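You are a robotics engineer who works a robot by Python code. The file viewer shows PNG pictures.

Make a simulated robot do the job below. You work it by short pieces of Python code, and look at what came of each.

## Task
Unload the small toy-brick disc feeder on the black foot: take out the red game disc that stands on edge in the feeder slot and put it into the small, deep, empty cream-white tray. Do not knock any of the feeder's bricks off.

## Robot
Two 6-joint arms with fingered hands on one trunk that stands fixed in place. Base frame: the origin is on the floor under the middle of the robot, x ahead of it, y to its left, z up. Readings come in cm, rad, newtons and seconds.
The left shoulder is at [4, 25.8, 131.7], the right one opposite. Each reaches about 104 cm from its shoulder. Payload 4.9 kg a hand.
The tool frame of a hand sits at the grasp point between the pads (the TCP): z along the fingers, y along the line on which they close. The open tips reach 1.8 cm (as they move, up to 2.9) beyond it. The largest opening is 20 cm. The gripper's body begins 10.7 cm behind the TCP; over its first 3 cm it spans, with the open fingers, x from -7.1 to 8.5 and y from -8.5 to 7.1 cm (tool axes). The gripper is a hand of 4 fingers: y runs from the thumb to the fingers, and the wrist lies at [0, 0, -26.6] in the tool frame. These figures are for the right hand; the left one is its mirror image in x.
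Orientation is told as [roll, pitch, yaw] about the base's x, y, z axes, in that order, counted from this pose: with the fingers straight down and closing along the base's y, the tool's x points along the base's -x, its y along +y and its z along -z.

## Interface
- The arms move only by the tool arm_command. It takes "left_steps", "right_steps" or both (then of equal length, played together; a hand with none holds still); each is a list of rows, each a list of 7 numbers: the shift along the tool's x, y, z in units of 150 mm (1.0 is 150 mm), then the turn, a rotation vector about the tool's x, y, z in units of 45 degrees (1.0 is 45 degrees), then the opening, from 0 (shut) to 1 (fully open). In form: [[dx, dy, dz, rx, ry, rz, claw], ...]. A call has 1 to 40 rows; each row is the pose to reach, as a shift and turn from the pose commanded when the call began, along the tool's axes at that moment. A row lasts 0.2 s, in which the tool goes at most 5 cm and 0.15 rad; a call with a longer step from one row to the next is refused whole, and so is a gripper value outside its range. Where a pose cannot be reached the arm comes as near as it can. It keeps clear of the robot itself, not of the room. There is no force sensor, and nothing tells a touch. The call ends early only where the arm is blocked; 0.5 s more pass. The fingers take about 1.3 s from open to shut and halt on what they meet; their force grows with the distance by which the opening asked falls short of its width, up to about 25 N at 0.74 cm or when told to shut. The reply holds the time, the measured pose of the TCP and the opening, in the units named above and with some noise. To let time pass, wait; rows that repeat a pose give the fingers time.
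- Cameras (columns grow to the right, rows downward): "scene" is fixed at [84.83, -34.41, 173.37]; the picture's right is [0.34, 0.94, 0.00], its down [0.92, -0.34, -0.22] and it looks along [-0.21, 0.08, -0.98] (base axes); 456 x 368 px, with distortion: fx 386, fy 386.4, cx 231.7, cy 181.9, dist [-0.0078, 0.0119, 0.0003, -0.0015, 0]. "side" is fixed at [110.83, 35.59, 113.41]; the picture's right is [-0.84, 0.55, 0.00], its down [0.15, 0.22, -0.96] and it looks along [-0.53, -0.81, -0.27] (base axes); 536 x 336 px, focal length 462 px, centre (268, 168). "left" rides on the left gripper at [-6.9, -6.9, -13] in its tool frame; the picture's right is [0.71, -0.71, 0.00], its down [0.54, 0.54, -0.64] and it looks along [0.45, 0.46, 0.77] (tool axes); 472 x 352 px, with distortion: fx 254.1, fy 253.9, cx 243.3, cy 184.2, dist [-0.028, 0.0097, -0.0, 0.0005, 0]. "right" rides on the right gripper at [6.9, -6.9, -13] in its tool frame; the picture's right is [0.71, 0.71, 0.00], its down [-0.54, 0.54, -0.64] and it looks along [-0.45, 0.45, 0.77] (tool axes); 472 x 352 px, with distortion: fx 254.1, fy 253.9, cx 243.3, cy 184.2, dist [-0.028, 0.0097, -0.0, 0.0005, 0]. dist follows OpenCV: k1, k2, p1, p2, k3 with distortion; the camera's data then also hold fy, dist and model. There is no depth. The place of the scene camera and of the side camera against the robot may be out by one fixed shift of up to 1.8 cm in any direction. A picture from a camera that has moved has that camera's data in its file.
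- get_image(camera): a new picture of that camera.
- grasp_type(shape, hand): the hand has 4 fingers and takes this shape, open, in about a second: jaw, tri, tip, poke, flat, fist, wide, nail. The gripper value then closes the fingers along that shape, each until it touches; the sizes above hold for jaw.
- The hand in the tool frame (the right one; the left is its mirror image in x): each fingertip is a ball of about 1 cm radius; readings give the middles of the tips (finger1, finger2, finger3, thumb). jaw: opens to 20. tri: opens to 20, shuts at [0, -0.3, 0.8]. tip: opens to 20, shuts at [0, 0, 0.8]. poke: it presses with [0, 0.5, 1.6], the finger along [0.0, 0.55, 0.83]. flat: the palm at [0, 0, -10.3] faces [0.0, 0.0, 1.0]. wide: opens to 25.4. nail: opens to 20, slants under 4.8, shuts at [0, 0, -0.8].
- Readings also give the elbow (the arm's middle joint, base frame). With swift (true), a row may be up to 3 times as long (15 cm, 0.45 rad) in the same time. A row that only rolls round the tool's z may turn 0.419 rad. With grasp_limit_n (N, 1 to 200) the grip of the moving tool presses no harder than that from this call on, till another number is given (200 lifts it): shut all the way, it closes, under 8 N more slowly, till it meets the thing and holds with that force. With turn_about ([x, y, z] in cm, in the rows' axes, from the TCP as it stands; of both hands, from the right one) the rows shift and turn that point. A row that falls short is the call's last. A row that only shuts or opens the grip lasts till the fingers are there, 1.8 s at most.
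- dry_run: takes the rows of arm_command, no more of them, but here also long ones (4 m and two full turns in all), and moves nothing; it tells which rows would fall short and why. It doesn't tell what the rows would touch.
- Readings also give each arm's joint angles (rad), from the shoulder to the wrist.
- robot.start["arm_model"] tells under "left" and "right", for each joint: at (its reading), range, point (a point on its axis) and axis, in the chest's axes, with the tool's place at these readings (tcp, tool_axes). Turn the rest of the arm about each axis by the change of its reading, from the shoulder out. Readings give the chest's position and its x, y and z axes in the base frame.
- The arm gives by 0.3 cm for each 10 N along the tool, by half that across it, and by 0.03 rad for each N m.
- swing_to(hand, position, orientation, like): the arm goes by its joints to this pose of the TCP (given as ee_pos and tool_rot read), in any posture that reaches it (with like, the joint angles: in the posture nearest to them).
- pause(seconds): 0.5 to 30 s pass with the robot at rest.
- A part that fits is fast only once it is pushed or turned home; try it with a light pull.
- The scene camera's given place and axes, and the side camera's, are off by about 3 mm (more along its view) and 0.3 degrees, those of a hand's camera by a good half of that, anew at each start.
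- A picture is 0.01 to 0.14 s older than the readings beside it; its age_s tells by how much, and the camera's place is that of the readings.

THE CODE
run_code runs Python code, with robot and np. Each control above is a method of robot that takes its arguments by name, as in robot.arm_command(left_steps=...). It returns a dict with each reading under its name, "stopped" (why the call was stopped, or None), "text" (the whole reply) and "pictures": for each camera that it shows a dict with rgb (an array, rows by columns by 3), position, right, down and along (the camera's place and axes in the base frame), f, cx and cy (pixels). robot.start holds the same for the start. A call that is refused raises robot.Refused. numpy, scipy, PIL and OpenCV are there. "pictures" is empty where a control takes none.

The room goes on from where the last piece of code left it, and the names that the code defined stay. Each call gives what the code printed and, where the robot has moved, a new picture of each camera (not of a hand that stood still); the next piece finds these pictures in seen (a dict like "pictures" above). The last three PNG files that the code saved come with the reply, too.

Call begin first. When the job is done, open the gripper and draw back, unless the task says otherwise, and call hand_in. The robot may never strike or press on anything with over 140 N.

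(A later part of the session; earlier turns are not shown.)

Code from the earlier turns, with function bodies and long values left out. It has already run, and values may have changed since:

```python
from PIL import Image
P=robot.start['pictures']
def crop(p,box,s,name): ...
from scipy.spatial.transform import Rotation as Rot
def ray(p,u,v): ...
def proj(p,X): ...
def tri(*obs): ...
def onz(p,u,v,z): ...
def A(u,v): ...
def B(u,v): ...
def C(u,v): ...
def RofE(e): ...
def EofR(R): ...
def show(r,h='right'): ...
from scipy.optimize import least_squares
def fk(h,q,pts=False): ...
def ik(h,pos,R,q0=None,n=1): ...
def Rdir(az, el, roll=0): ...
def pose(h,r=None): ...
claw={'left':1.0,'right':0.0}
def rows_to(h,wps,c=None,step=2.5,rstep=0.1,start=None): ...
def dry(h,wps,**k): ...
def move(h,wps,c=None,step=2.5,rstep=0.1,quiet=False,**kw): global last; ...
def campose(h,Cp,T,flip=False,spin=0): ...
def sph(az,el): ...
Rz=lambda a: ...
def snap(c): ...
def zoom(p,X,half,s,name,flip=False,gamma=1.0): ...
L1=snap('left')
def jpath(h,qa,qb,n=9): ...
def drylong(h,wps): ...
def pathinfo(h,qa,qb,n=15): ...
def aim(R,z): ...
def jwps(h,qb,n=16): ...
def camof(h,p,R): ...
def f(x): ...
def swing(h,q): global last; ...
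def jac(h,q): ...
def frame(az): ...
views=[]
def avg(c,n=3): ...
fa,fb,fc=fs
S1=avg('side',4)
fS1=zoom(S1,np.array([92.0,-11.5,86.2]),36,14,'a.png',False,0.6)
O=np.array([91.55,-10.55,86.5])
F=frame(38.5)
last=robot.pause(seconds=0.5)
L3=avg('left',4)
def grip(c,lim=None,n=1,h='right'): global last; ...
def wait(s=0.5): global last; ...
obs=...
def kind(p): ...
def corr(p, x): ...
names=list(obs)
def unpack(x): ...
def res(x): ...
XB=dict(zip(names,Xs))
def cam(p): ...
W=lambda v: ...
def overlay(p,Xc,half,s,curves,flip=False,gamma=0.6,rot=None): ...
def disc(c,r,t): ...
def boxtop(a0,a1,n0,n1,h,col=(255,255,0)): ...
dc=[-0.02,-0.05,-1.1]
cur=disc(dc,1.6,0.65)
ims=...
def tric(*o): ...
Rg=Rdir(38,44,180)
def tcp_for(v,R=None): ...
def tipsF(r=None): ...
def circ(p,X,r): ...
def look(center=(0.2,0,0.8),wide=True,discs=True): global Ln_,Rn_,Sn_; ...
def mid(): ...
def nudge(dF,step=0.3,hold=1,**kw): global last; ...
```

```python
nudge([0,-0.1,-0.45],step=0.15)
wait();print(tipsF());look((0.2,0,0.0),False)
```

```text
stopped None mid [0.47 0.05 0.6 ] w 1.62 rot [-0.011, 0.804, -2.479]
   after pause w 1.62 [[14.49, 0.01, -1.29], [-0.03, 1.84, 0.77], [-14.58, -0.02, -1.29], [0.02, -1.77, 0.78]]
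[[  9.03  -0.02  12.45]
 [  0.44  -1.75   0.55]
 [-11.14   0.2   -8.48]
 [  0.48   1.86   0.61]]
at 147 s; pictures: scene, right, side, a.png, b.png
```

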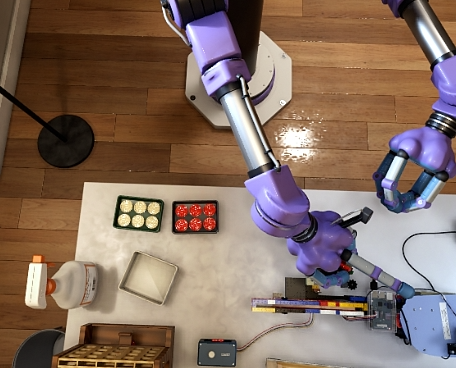

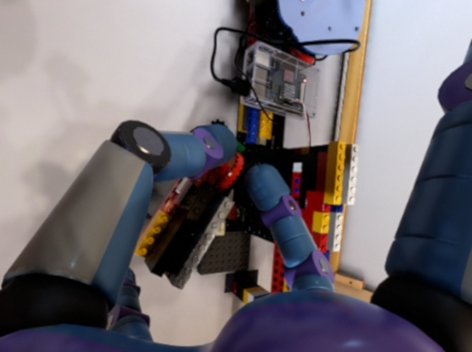

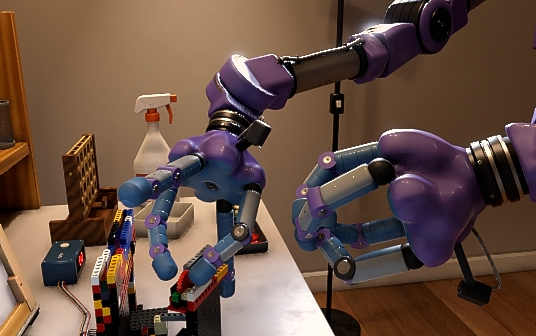

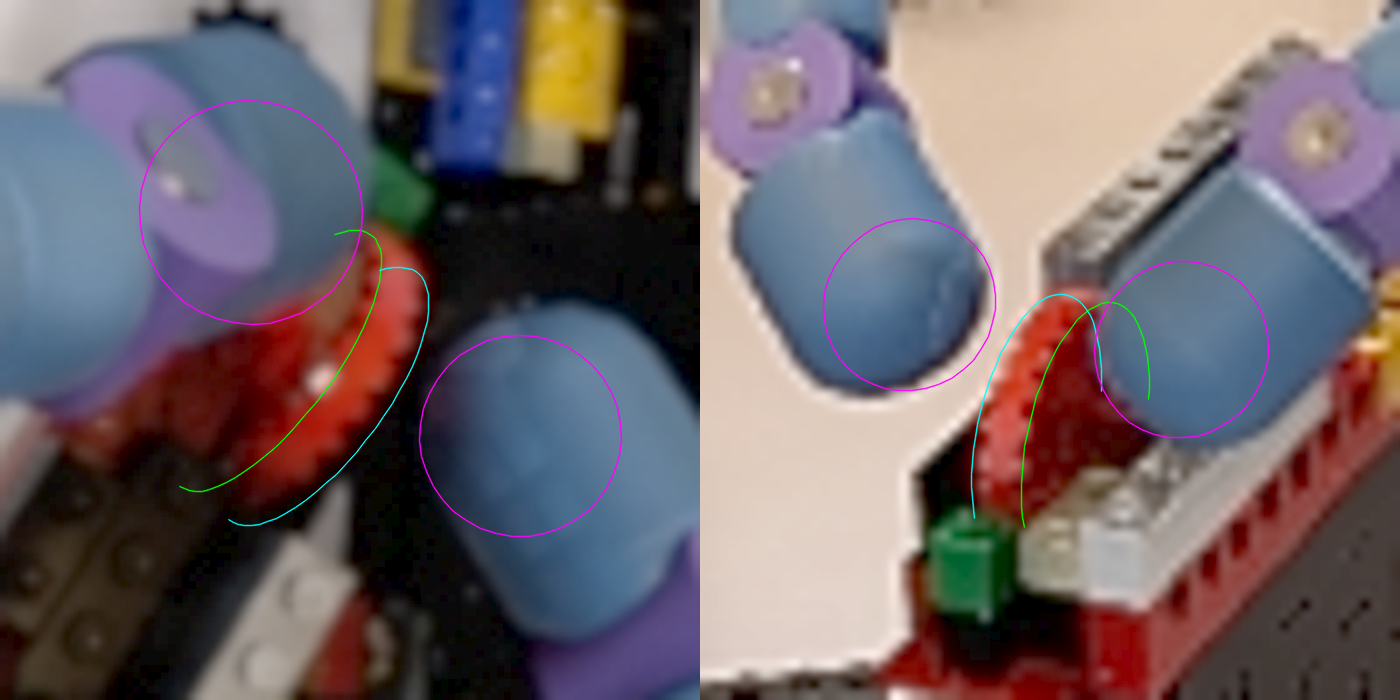

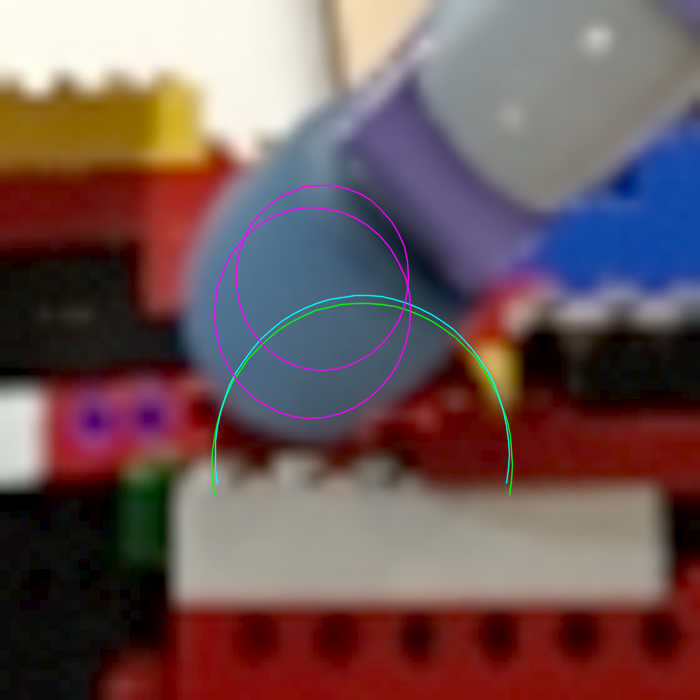

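```python
Rpre,Spre,Lpre=Rn_,Sn_,Ln_
nudge([0,0,-0.08],step=0.15)
grip(0.0,4);wait();print(tipsF());look((0.2,0,0.0),True)
```

```text
stopped None mid [0.4  0.06 0.49] w 1.62 rot [-0.011, 0.804, -2.479]
c 0.0 dt 1.3 None w 0.22 [[13.58, -0.07, -0.53], [-0.02, 1.06, 0.75], [-13.55, -0.07, -0.51], [-0.01, -1.11, 0.81]]
   after pause w 0.22 [[12.77, 0.0, -0.05], [-0.02, 1.06, 0.75], [-12.75, -0.03, 0.07], [0.03, -0.96, 0.84]]
[[ 8.68 -0.01 10.22]
 [ 0.38 -0.98  0.45]
 [-8.94  0.19 -8.24]
 [ 0.48  1.04  0.44]]
at 150 s; pictures: scene, right, side, a.png, b.png, c.png
```

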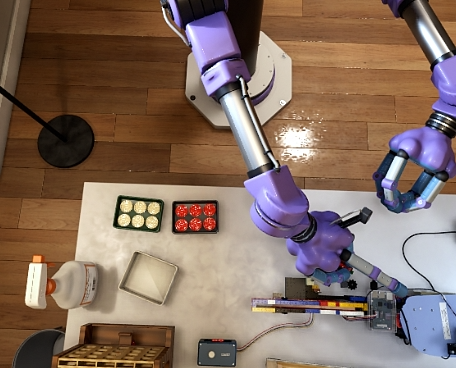

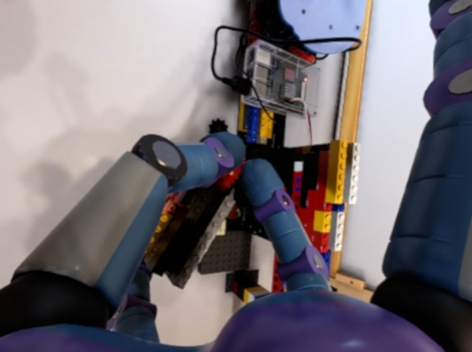

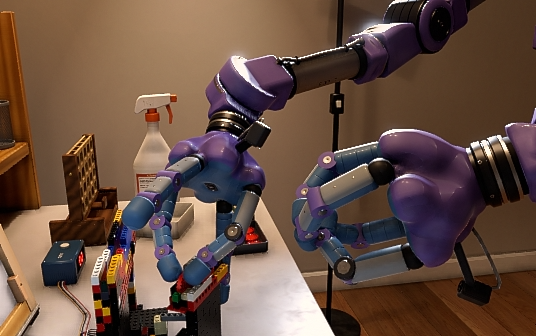

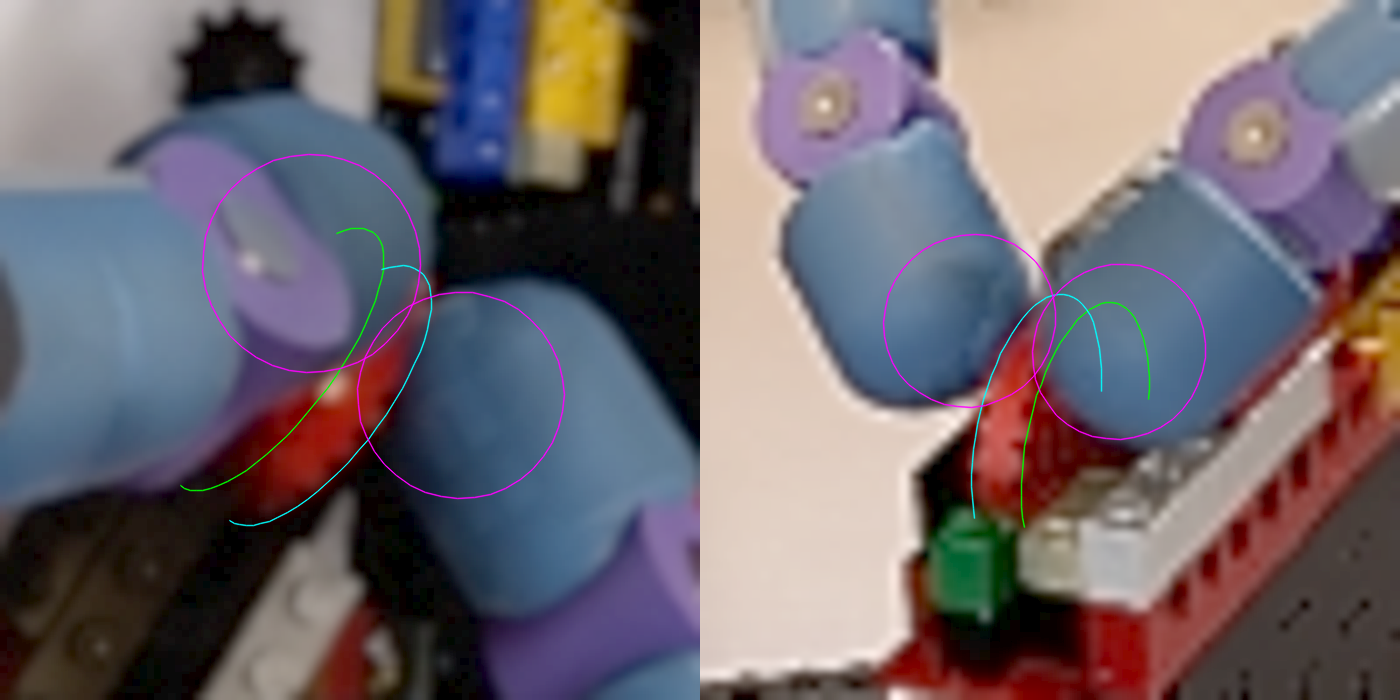

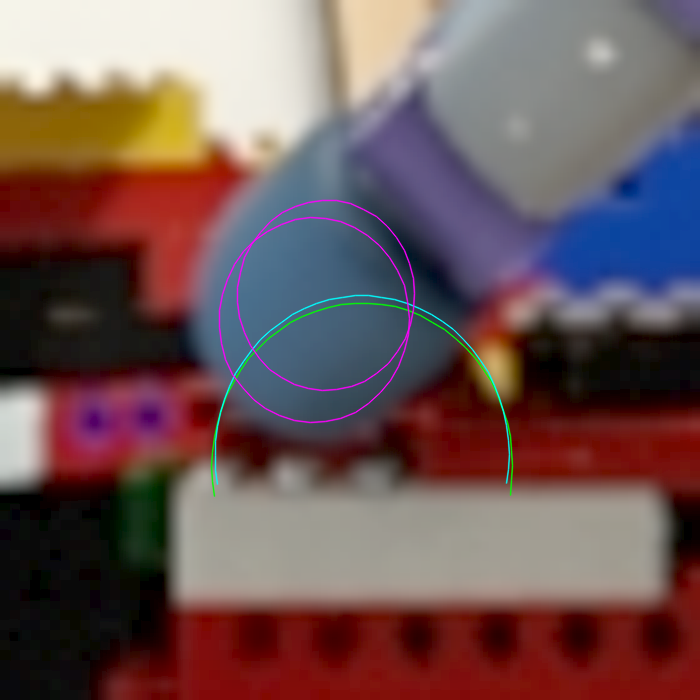

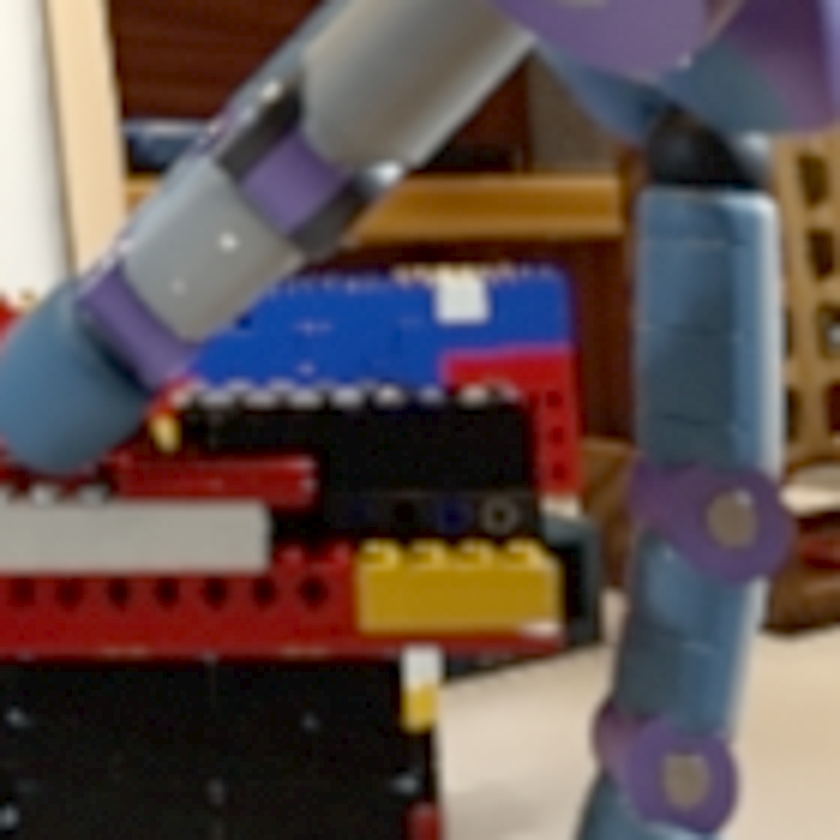

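```python
nudge([0,0,1.2],step=0.15)
wait();print(tipsF());look((0.2,0,0.5),True)
```

```text
stopped None mid [ 0.48 -0.04  1.62] w 0.21 rot [-0.011, 0.804, -2.479]
   after pause w 0.21 [[12.7, -0.02, -0.08], [-0.02, 1.06, 0.75], [-12.56, 0.01, 0.06], [0.03, -0.96, 0.84]]
[[ 8.66 -0.07 11.37]
 [ 0.43 -1.06  1.63]
 [-8.76  0.07 -6.92]
 [ 0.53  0.96  1.62]]
at 153 s; pictures: scene, right, side, a.png, b.png, c.png
```

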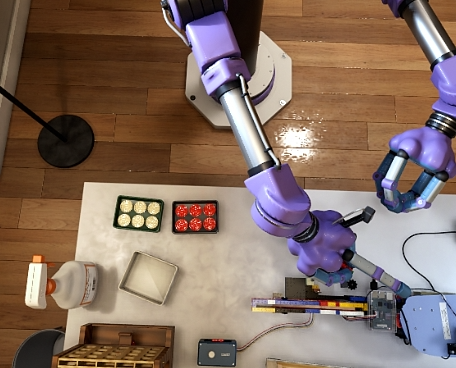

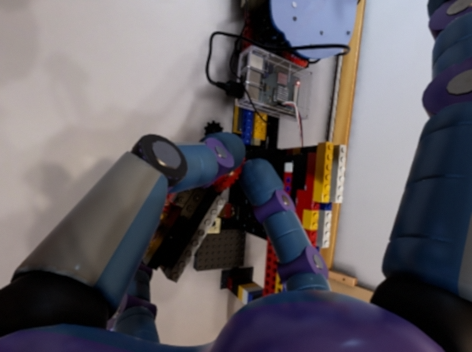

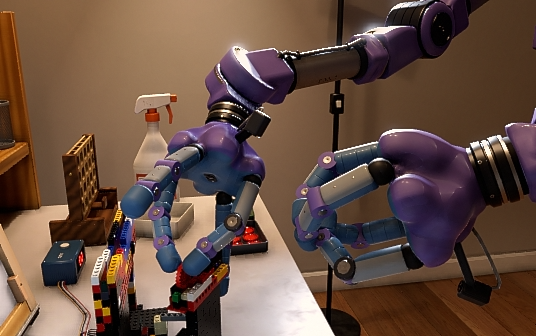

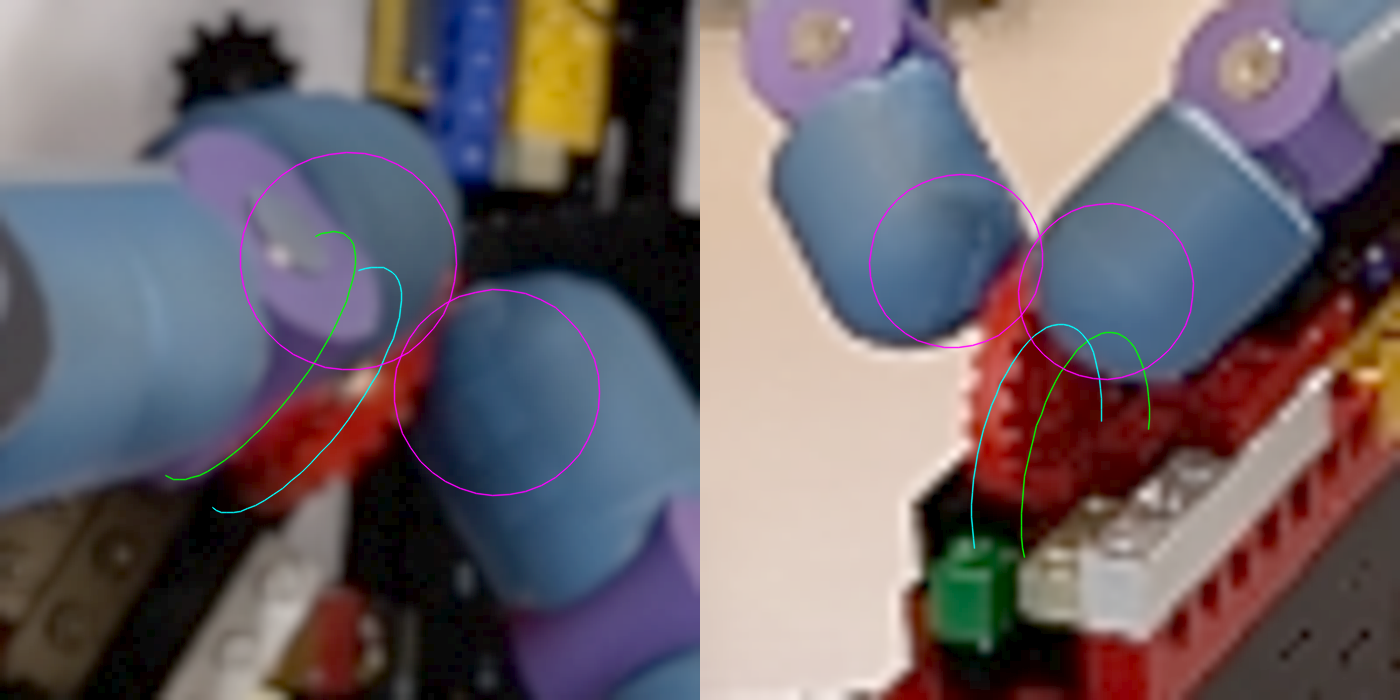

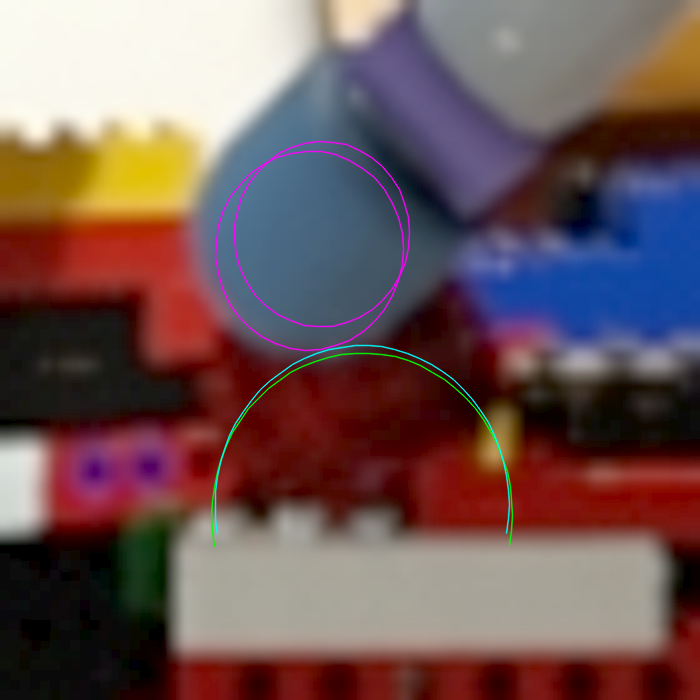

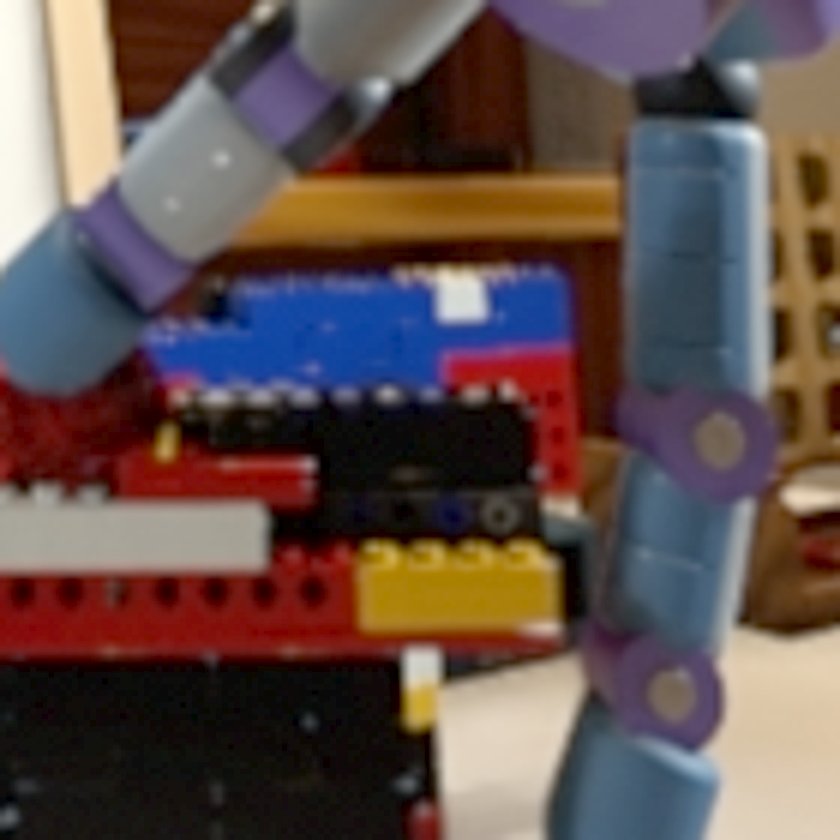

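```python
def path(pts,step=0.25,hold=1,**kw):
    global last
    p,R=pose('right');rows=[];prev=np.zeros(3)
    for q in pts:
        q=np.array(q,float);n=max(1,int(np.ceil(np.linalg.norm(q-prev)/step)))
        rows+=[list(R.T@(F@(prev+(q-prev)*k/n))/15)+[0,0,0,claw['right']] for k in range(1,n+1)];prev=q
    rows+=[rows[-1]]*hold
    last=robot.arm_command(right_steps=[[float(x) for x in r] for r in rows],**kw)
    print('stopped',last['stopped'],'mid',mid(),'w',last['right_width'],last['right_fingertips'])
path([(-0.15,0,0.9),(-0.45,0,1.5),(-1.0,0,2.0),(-2.2,0,2.8)],step=0.2)
look((-1,0,2.5),True,False)
```

```text
stopped None mid [-1.59 -0.04  4.32] w 0.12 [[12.63, 0.05, 0.13], [-0.04, 1.07, 0.86], [-12.56, 0.01, 0.06], [0.03, -0.96, 0.84]]
at 158 s; pictures: scene, right, side, a.png, b.png, c.png
```

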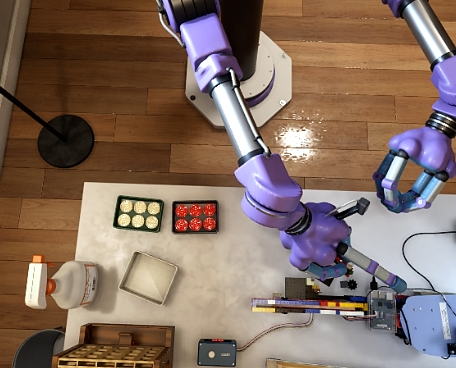

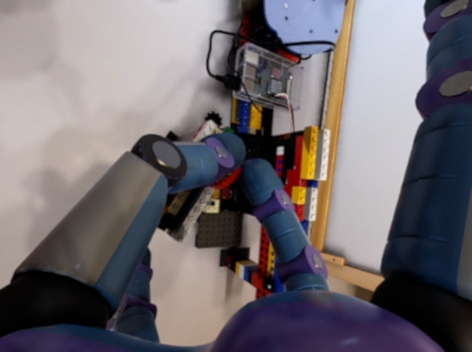

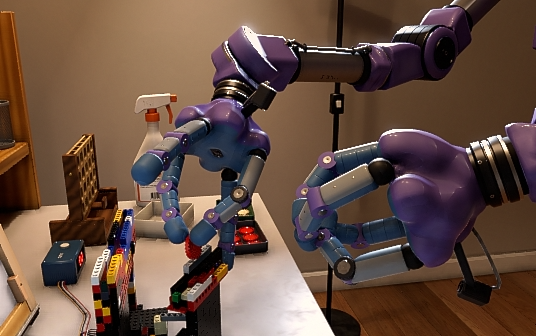

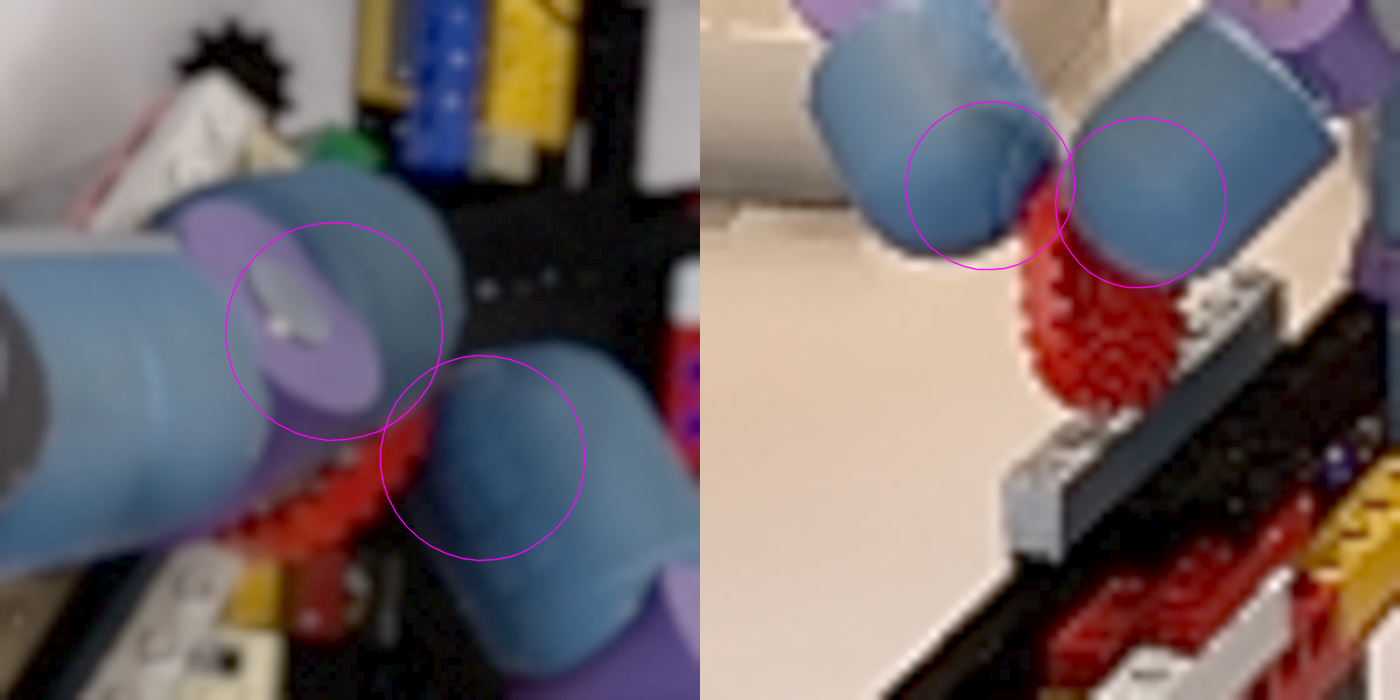

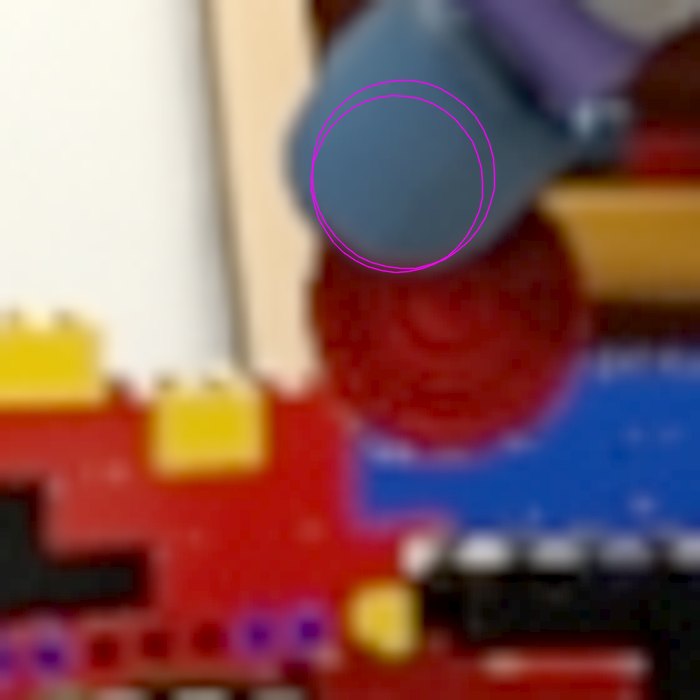

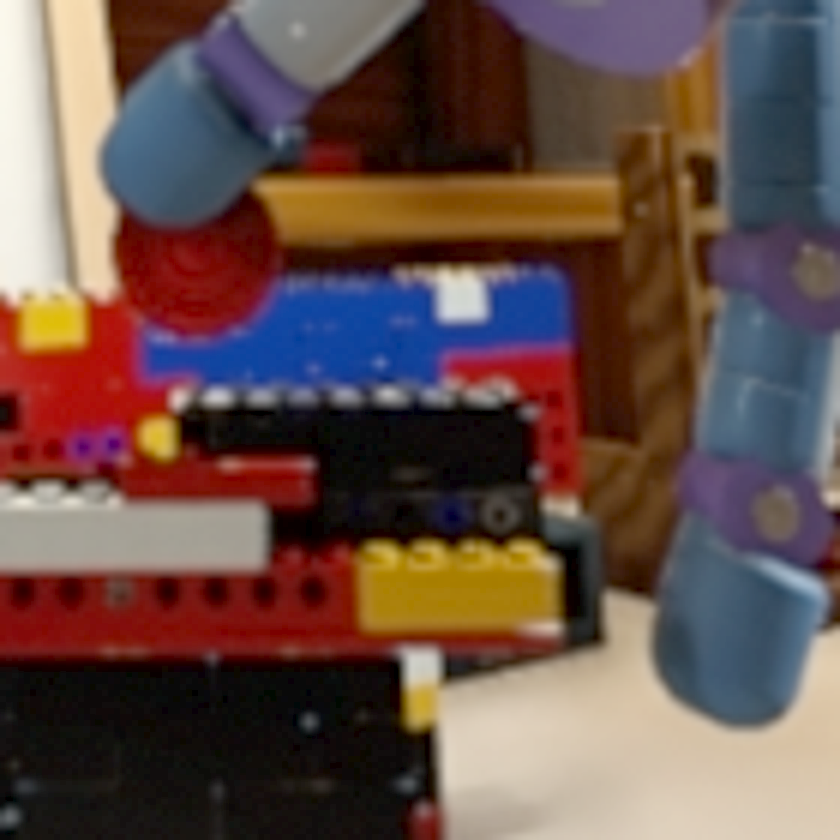

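```python
Rold,Sold,Lold=Rn_,Sn_,Ln_
r=robot.get_image(camera='right');print(r['text'][:400])
R2,S2,L2_=avg('right'),avg('side'),avg('left');L2_['hand']='left'
Xc=W([-1.9,0,3.4])[0]
def fulldisc(c,r=1.6,t=0.65,tilt=0):
    th=np.linspace(0,2*np.pi,60);Rt=Rot.from_euler('x',tilt,degrees=True)
    return [(W(np.array(c)+Rt.apply(np.stack([r*np.cos(th),np.full(60,sg*t/2),r*np.sin(th)],1))),col) for sg,col in [(1,(0,255,0)),(-1,(0,255,255))]]
cur=fulldisc([-2.15,-0.04,2.85])
top=[overlay(Rold,Xc,35,7,cur),overlay(Sold,Xc,22,11,cur),overlay(Lold,Xc,22,11,cur,True)]
bot=[overlay(R2,Xc,35,7,[]),overlay(S2,Xc,22,11,[]),overlay(L2_,Xc,22,11,[],True)]
Image.fromarray(np.vstack([np.hstack([x[:484,:484] for x in top]),np.hstack([x[:484,:484] for x in bot])])).save('a.png')
```

```text
taken
at 158 s; pictures: a.png
```

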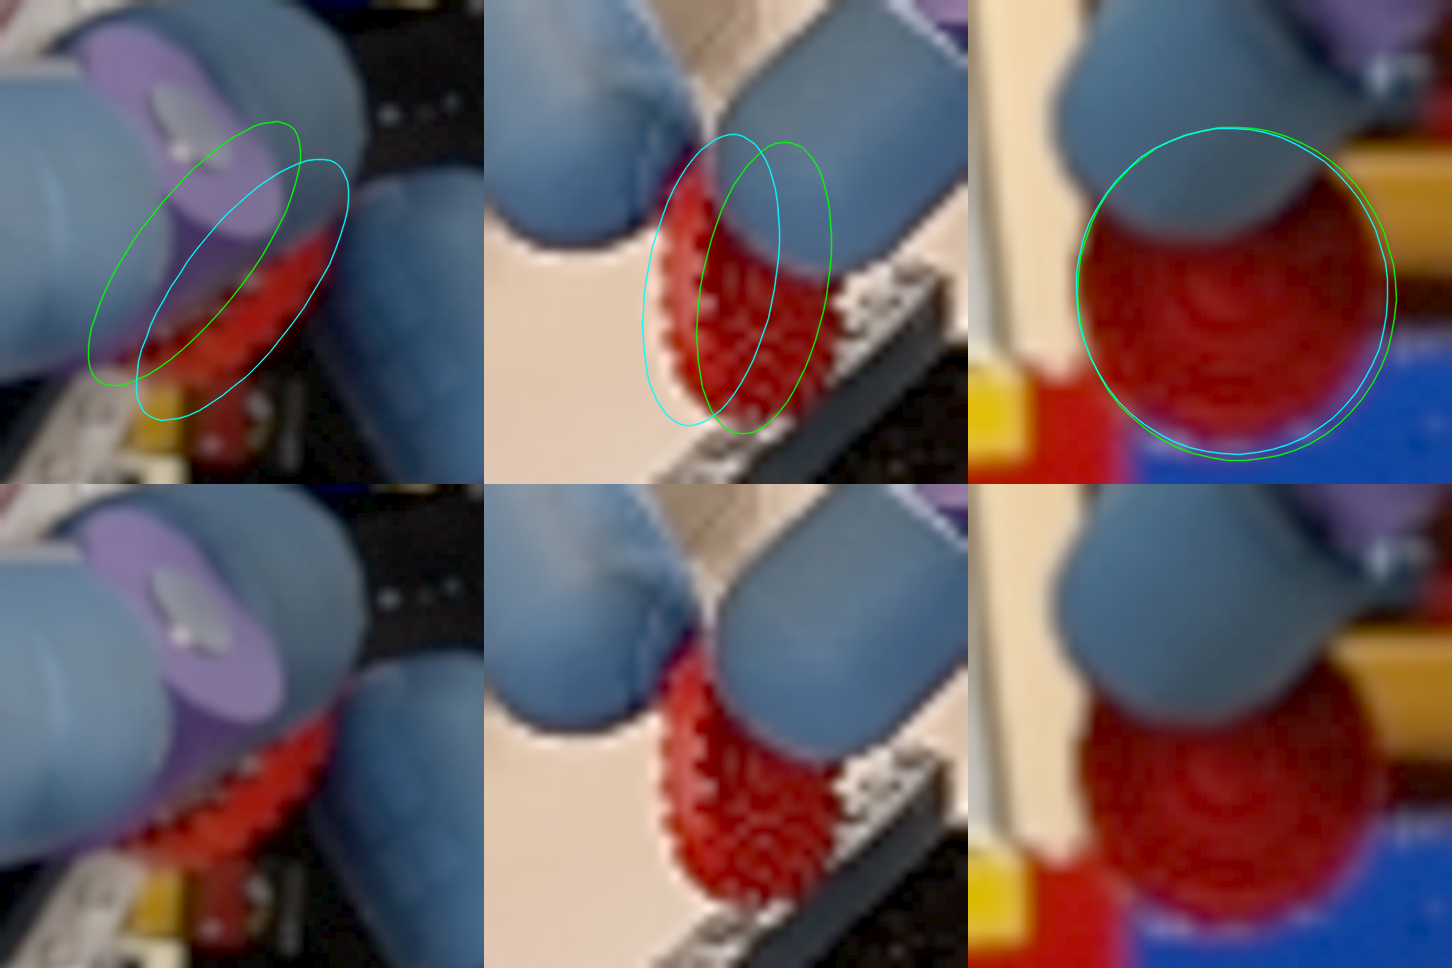

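```python
Rh=cam(P['right']);Sd=cam(P['side'])
# scene camera: same fixed shift as the side camera
sh=Sd['position']-P['side']['position'];Sc=dict(P['scene']);Sc['position']=Sc['position']+sh;print('shift',sh)
def Cc(u,v):return (Sc,)+C(u,v)[1:]
def Bc(u,v):return (Sd,)+B(u,v)[1:]
tc=[tri(Cc(440,435),Bc(535,160),(Rh,227,196)),tri(Cc(228,353),Bc(615,65),(Rh,203,156)),tri(Cc(145,540),Bc(410,55),(Rh,166,172))]
print(tc);print(onz(*Cc(360,627),78.4))
print('bottle top',tri((Sc,37,280),(Sd,155,95)),'neck',tri((Sc,50,286),(Sd,153,117)))
print('rack',onz(Sc,175,326,79),onz(Sc,81,324,79),onz(Sc,175,326,75),'board top',tri((Sc,168,348),(Sd,66,155)))
for nm,px in [('green',[(118,195),(164,199),(160,232),(113,227)]),('black',[(172,200),(218,200),(218,233),(172,233)])]:print(nm,[onz(Sc,u,v,76.6).round(1).tolist() for u,v in px])
def Rtilt(az,el,xaz):
    z=sph(az,-el);x=sph(xaz,0);x=x-(x@z)*z;x/=np.linalg.norm(x);return np.stack([x,np.cross(z,x),z],1)
pr,Rr=pose('right')
Rt=Rtilt(-35,70,40);ph=np.array([79.0,-51.5,89.])
w1=(pr+F@[-4,0,3],Rr);w2=(np.array([81,-24,94.]),Rr@Rot.from_rotvec(0.3*Rot.from_matrix(Rr.T@Rt).as_rotvec()).as_matrix())
w3=(np.array([79.5,-42,93.]),Rr@Rot.from_rotvec(0.8*Rot.from_matrix(Rr.T@Rt).as_rotvec()).as_matrix())
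wps=[w1,w2,w3,(ph,Rt)];q=last['right_joint angles']
for p_,R_ in wps:
    e,q=ik('right',p_,R_,q0=q)[0];print(round(e,2),q,p_,'idle',p_+R_@[12.6,0,0],p_+R_@[-12.6,0,0])
print(len(rows_to('right',wps,step=2.2,rstep=.08)));dry('right',wps,step=2.2,rstep=.08)
```

```text
shift [-0.48  0.69  0.04]
[(array([ 78.59, -46.15,  77.79]), [0.81, 0.62, 0.68]), (array([ 70.96, -54.8 ,  77.42]), [1.11, 0.91, 1.13]), (array([ 78.2 , -61.05,  77.44]), [0.95, 0.91, 1.12])]
[ 86.44 -52.05  78.4 ]
bottle top (array([ 73.86, -67.35, 101.37]), [0.19, 0.19]) neck (array([ 74.87, -67.54,  96.34]), [0.44, 0.44])
rack [ 91.92 -50.46  79.  ] [ 83.99 -70.72  79.  ] [ 92.24 -51.16  75.  ] board top (array([ 95.4 , -50.72,  93.4 ]), [1.29, 1.29])
green [[57.1, -54.6, 76.6], [62.1, -43.9, 76.6], [69.7, -47.4, 76.6], [64.5, -58.1, 76.6]]
black [[63.1, -42.1, 76.6], [67.1, -31.1, 76.6], [75.0, -33.9, 76.6], [71.0, -44.7, 76.6]]
0.0 [ 0.77  0.01  0.    1.03  0.92 -1.38  1.24] [ 86.69 -14.4   94.41] idle [ 93.58  -9.02 103.48] [ 79.8  -19.78  85.34]
0.0 [ 0.67  0.11  0.    1.27  0.91 -1.7   1.41] [ 81. -24.  94.] idle [ 88.89 -17.12 101.01] [ 73.11 -30.88  86.99]
0.0 [ 0.79  0.25  0.    1.09  0.76 -1.86  1.33] [ 79.5 -42.   93. ] idle [ 88.59 -33.75  95.85] [ 70.41 -50.25  90.15]
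0.0 [ 0.85  0.32  0.    0.86  0.59 -1.69  1.17] [ 79.  -51.5  89. ] idle [ 88.38 -43.15  90.05] [ 69.62 -59.85  87.95]
23
every row is in reach
right fingertips at the last pose, as now bent (base frame): [[88.3, -43.3, 90.1], [79.8, -52.6, 88.7], [69.5, -60.0, 88.0], [78.5, -51.0, 88.1]]
at 158 s; pictures: scene, side
```

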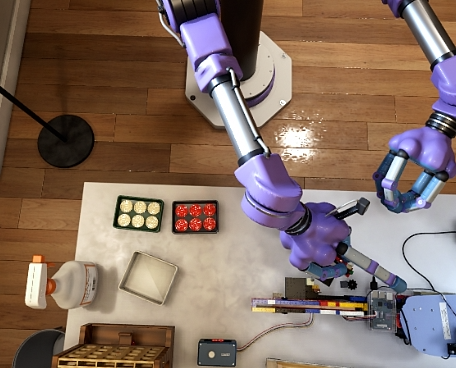

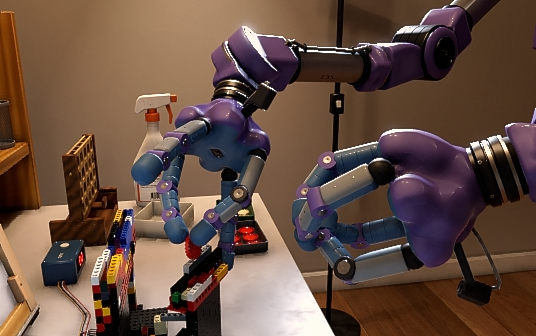

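```python
Rt=Rtilt(-35,70,33);ph=np.array([79.3,-50.8,88.5])
rv=Rot.from_matrix(Rr.T@Rt).as_rotvec()
wps=[w1,(np.array([81,-24,94.]),Rr@Rot.from_rotvec(0.3*rv).as_matrix()),(np.array([79.5,-42,93.]),Rr@Rot.from_rotvec(0.85*rv).as_matrix()),(ph,Rt)]
move('right',wps,step=2.0,rstep=.07)
R4,S4,C4=avg('right'),avg('side'),avg('scene')
Image.fromarray((255*(R4['rgb']/255.)**.8).astype(np.uint8)).resize((472*3,352*3),Image.BICUBIC).save('a.png')
pr,Rr=pose('right')
fS4=zoom(S4,pr+[0,0,-2],75,7,'b.png',False,0.7)
fC4=zoom(C4,pr+[0,-3,-5],85,6,'c.png',False,0.8)
```

```text
t 162.8 stopped None right pos [79.16, -51.05, 88.65] rot [0.338, 0.123, -2.53] w 0.13 tip
   tips [[12.63, 0.05, 0.13], [0.02, 1.14, 0.82], [-12.56, 0.01, 0.06], [0.01, -1.09, 0.93]] q [0.843, 0.305, 0.0, 0.864, 0.567, -1.679, 1.29] elbow [32.37, -37.04, 110.61]
at 163 s; pictures: scene, right, side, a.png, b.png, c.png
```

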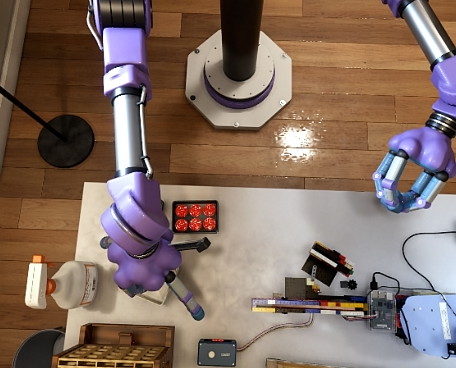

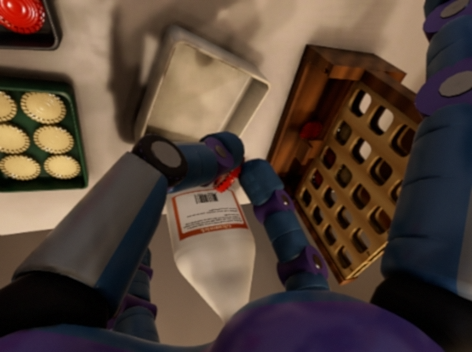

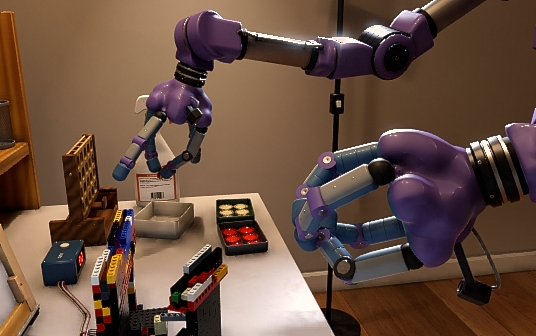

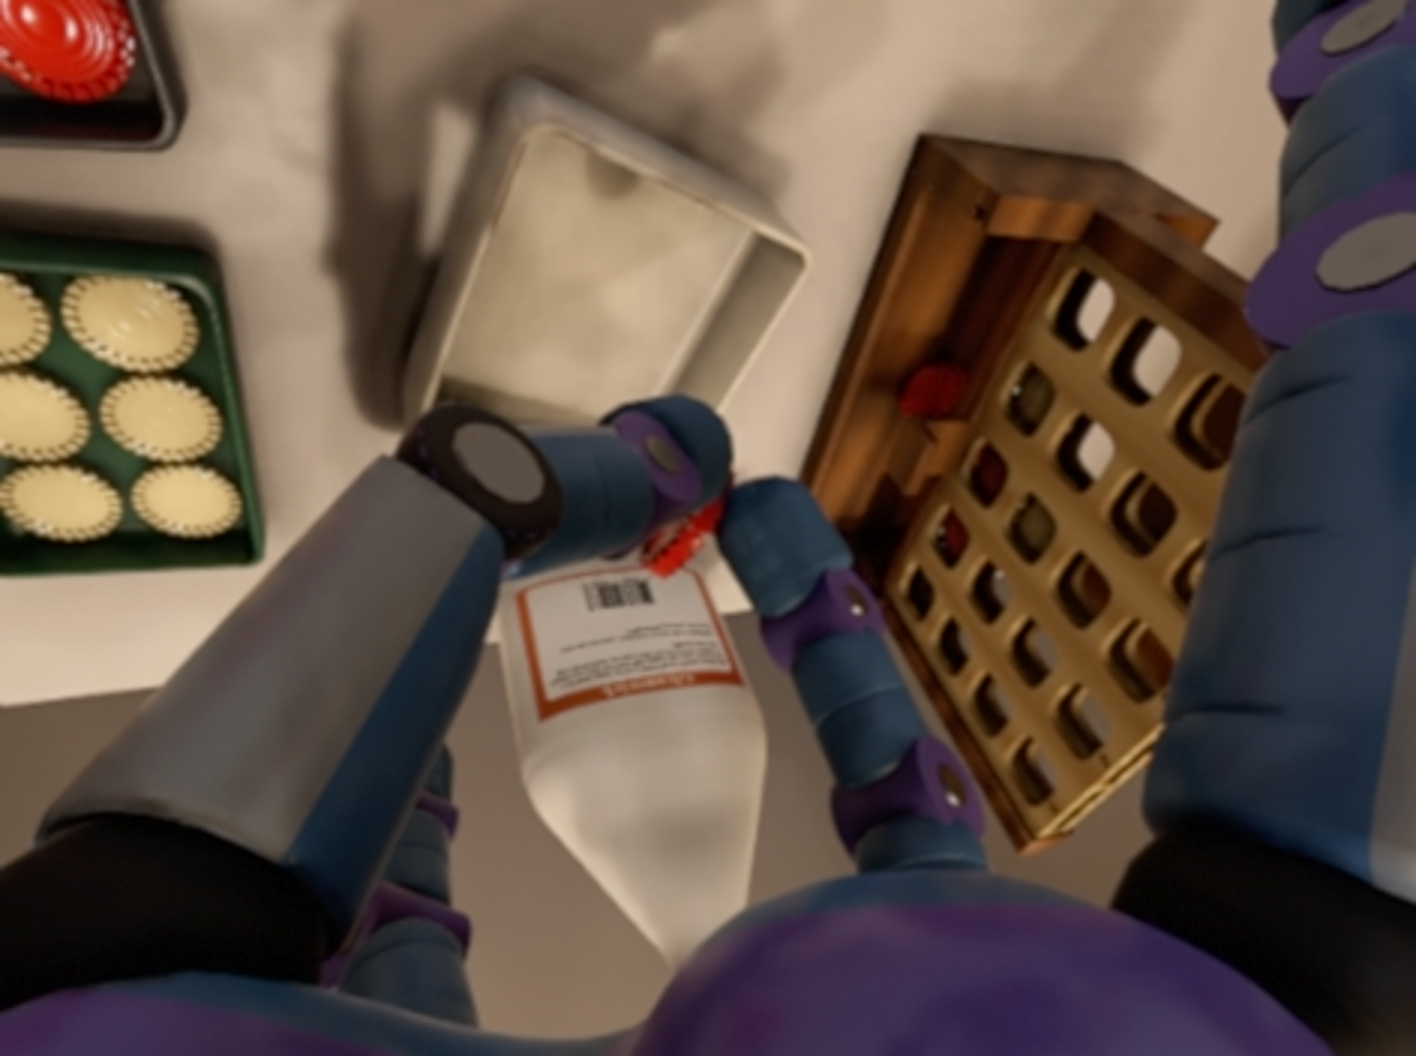

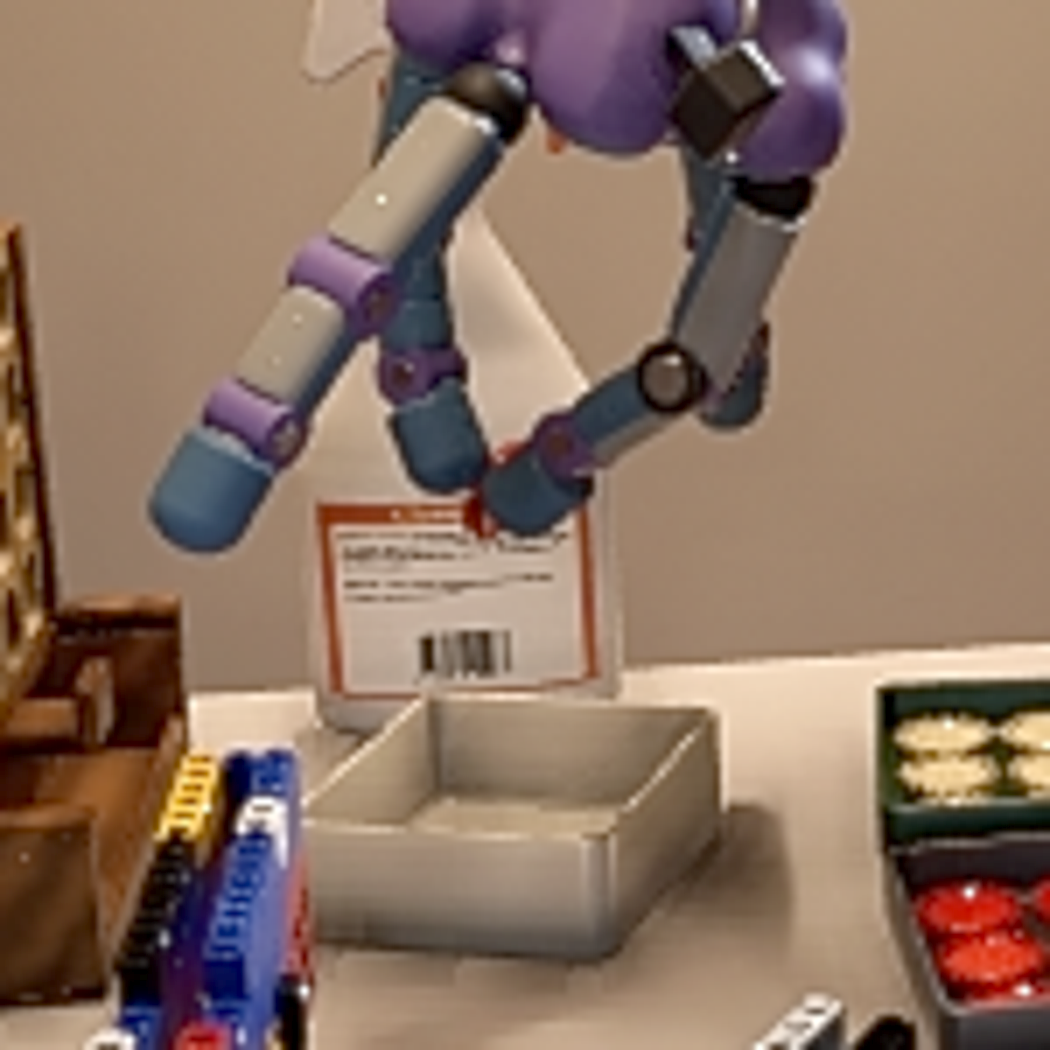

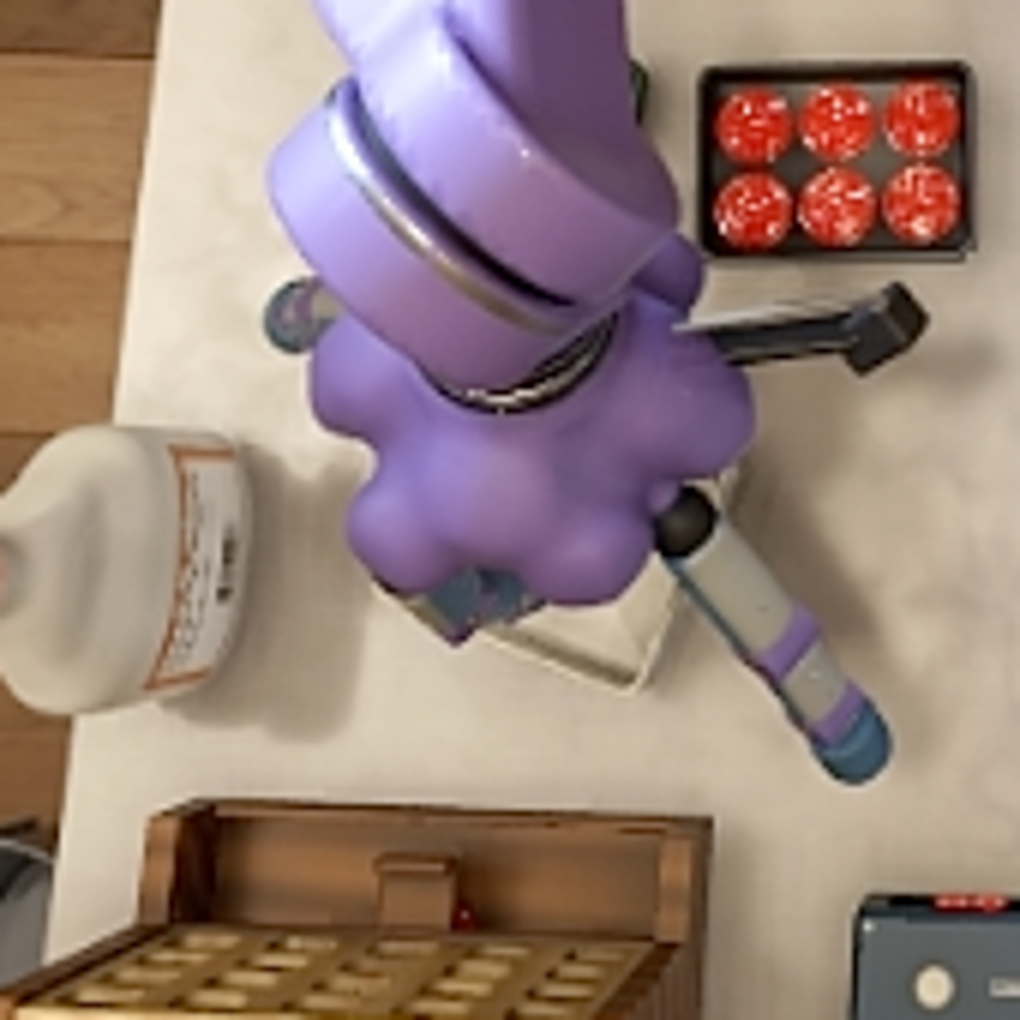

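```python
tips=pr+np.array(last['right_fingertips'])@Rr.T
tp=[fS4(205,495),fS4(445,450),fS4(735,393),fS4(528,490)]
print('side resid',proj(cam(S4),tips)-np.array([t[1:] for t in tp]))
def fres(x):
    c=corr(S4,x);r=list(((proj(c,tips)-np.array([t[1:] for t in tp]))/0.8).ravel())
    for k in names:
        for p,u,v in obs[k]:
            if p is S1:r+=list((proj(c,XB[k])[0]-[u,v])/1.0)
    return np.r_[r,x[:3]/1.0,x[3:]/0.005]
xs=least_squares(fres,np.zeros(6)).x;Sd=corr(S4,xs);print(xs,Sd['position']-S4['position'],proj(Sd,tips)-np.array([t[1:] for t in tp]))
R4c=cam(R4)
def r4(u,v):return (R4c,(u+.5)/3-.5,(v+.5)/3-.5)
def s4(u,v):return (Sd,)+fS4(u,v)[1:]
print('near rim',tri(r4(533,120),s4(610,832)),'near foot',tri(r4(517,76),s4(612,955)))
print('right rim',tri(r4(415,428),s4(712,707)))
zr=tri(r4(533,120),s4(610,832))[0][2]
print('left rim',onz(*r4(810,258),zr),'scene',onz(Sc,*fC4(637,695)[1:],zr))
print('scene corners',[onz(*Cc(u,v),zr) for u,v in [(440,435),(228,353),(145,540),(360,627)]])
for nm,a,b in [('thumb DIP',r4(657,455),s4(560,445)),('thumb PIP',r4(497,462),s4(668,378)),('f2 DIP',r4(853,598),s4(403,372))]:
    X_,e=tri(a,b);print(nm,Rr.T@(X_-pr),e)
print('green tray corner',onz(*r4(258,555),76.6),onz(*r4(215,275),76.6))
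print('rack corner',tri(r4(920,135),s4(100,1000)))
```

```text
side resid [[-0.8   4.67]
 [ 1.1   2.9 ]
 [-2.66  3.06]
 [-2.17  2.31]]
[ 0.81 -0.08  0.78 -0.01 -0.   -0.01] [-1.1  -0.21 -0.13] [[-0.5   1.7 ]
 [ 2.04 -0.01]
 [-1.19  0.27]
 [-1.19 -0.48]]
near rim (array([ 78.38, -46.2 ,  78.16]), [0.08, 0.08]) near foot (array([ 78.47, -46.3 ,  74.35]), [0.09, 0.09])
right rim (array([ 71.82, -53.59,  78.37]), [0.06, 0.06])
left rim [ 85.45 -52.51  78.16] scene [ 86.55 -52.09  78.16]
scene corners [array([ 79.35, -45.76,  78.16]), array([ 72.09, -54.21,  78.16]), array([ 79.13, -60.49,  78.16]), array([ 86.44, -52.1 ,  78.16])]
thumb DIP [ 0.84 -2.4  -1.12] [0.04, 0.04]
thumb PIP [ 1.07 -5.06 -4.49] [0.05, 0.05]
f2 DIP [ 0.95  3.1  -0.86] [0.0, 0.0]
green tray corner [ 63.8  -57.72  76.6 ] [ 68.9  -48.02  76.6 ]
rack corner (array([ 91.44, -51.83,  73.99]), [0.05, 0.05])
at 163 s; pictures: none, as the robot has not moved
```

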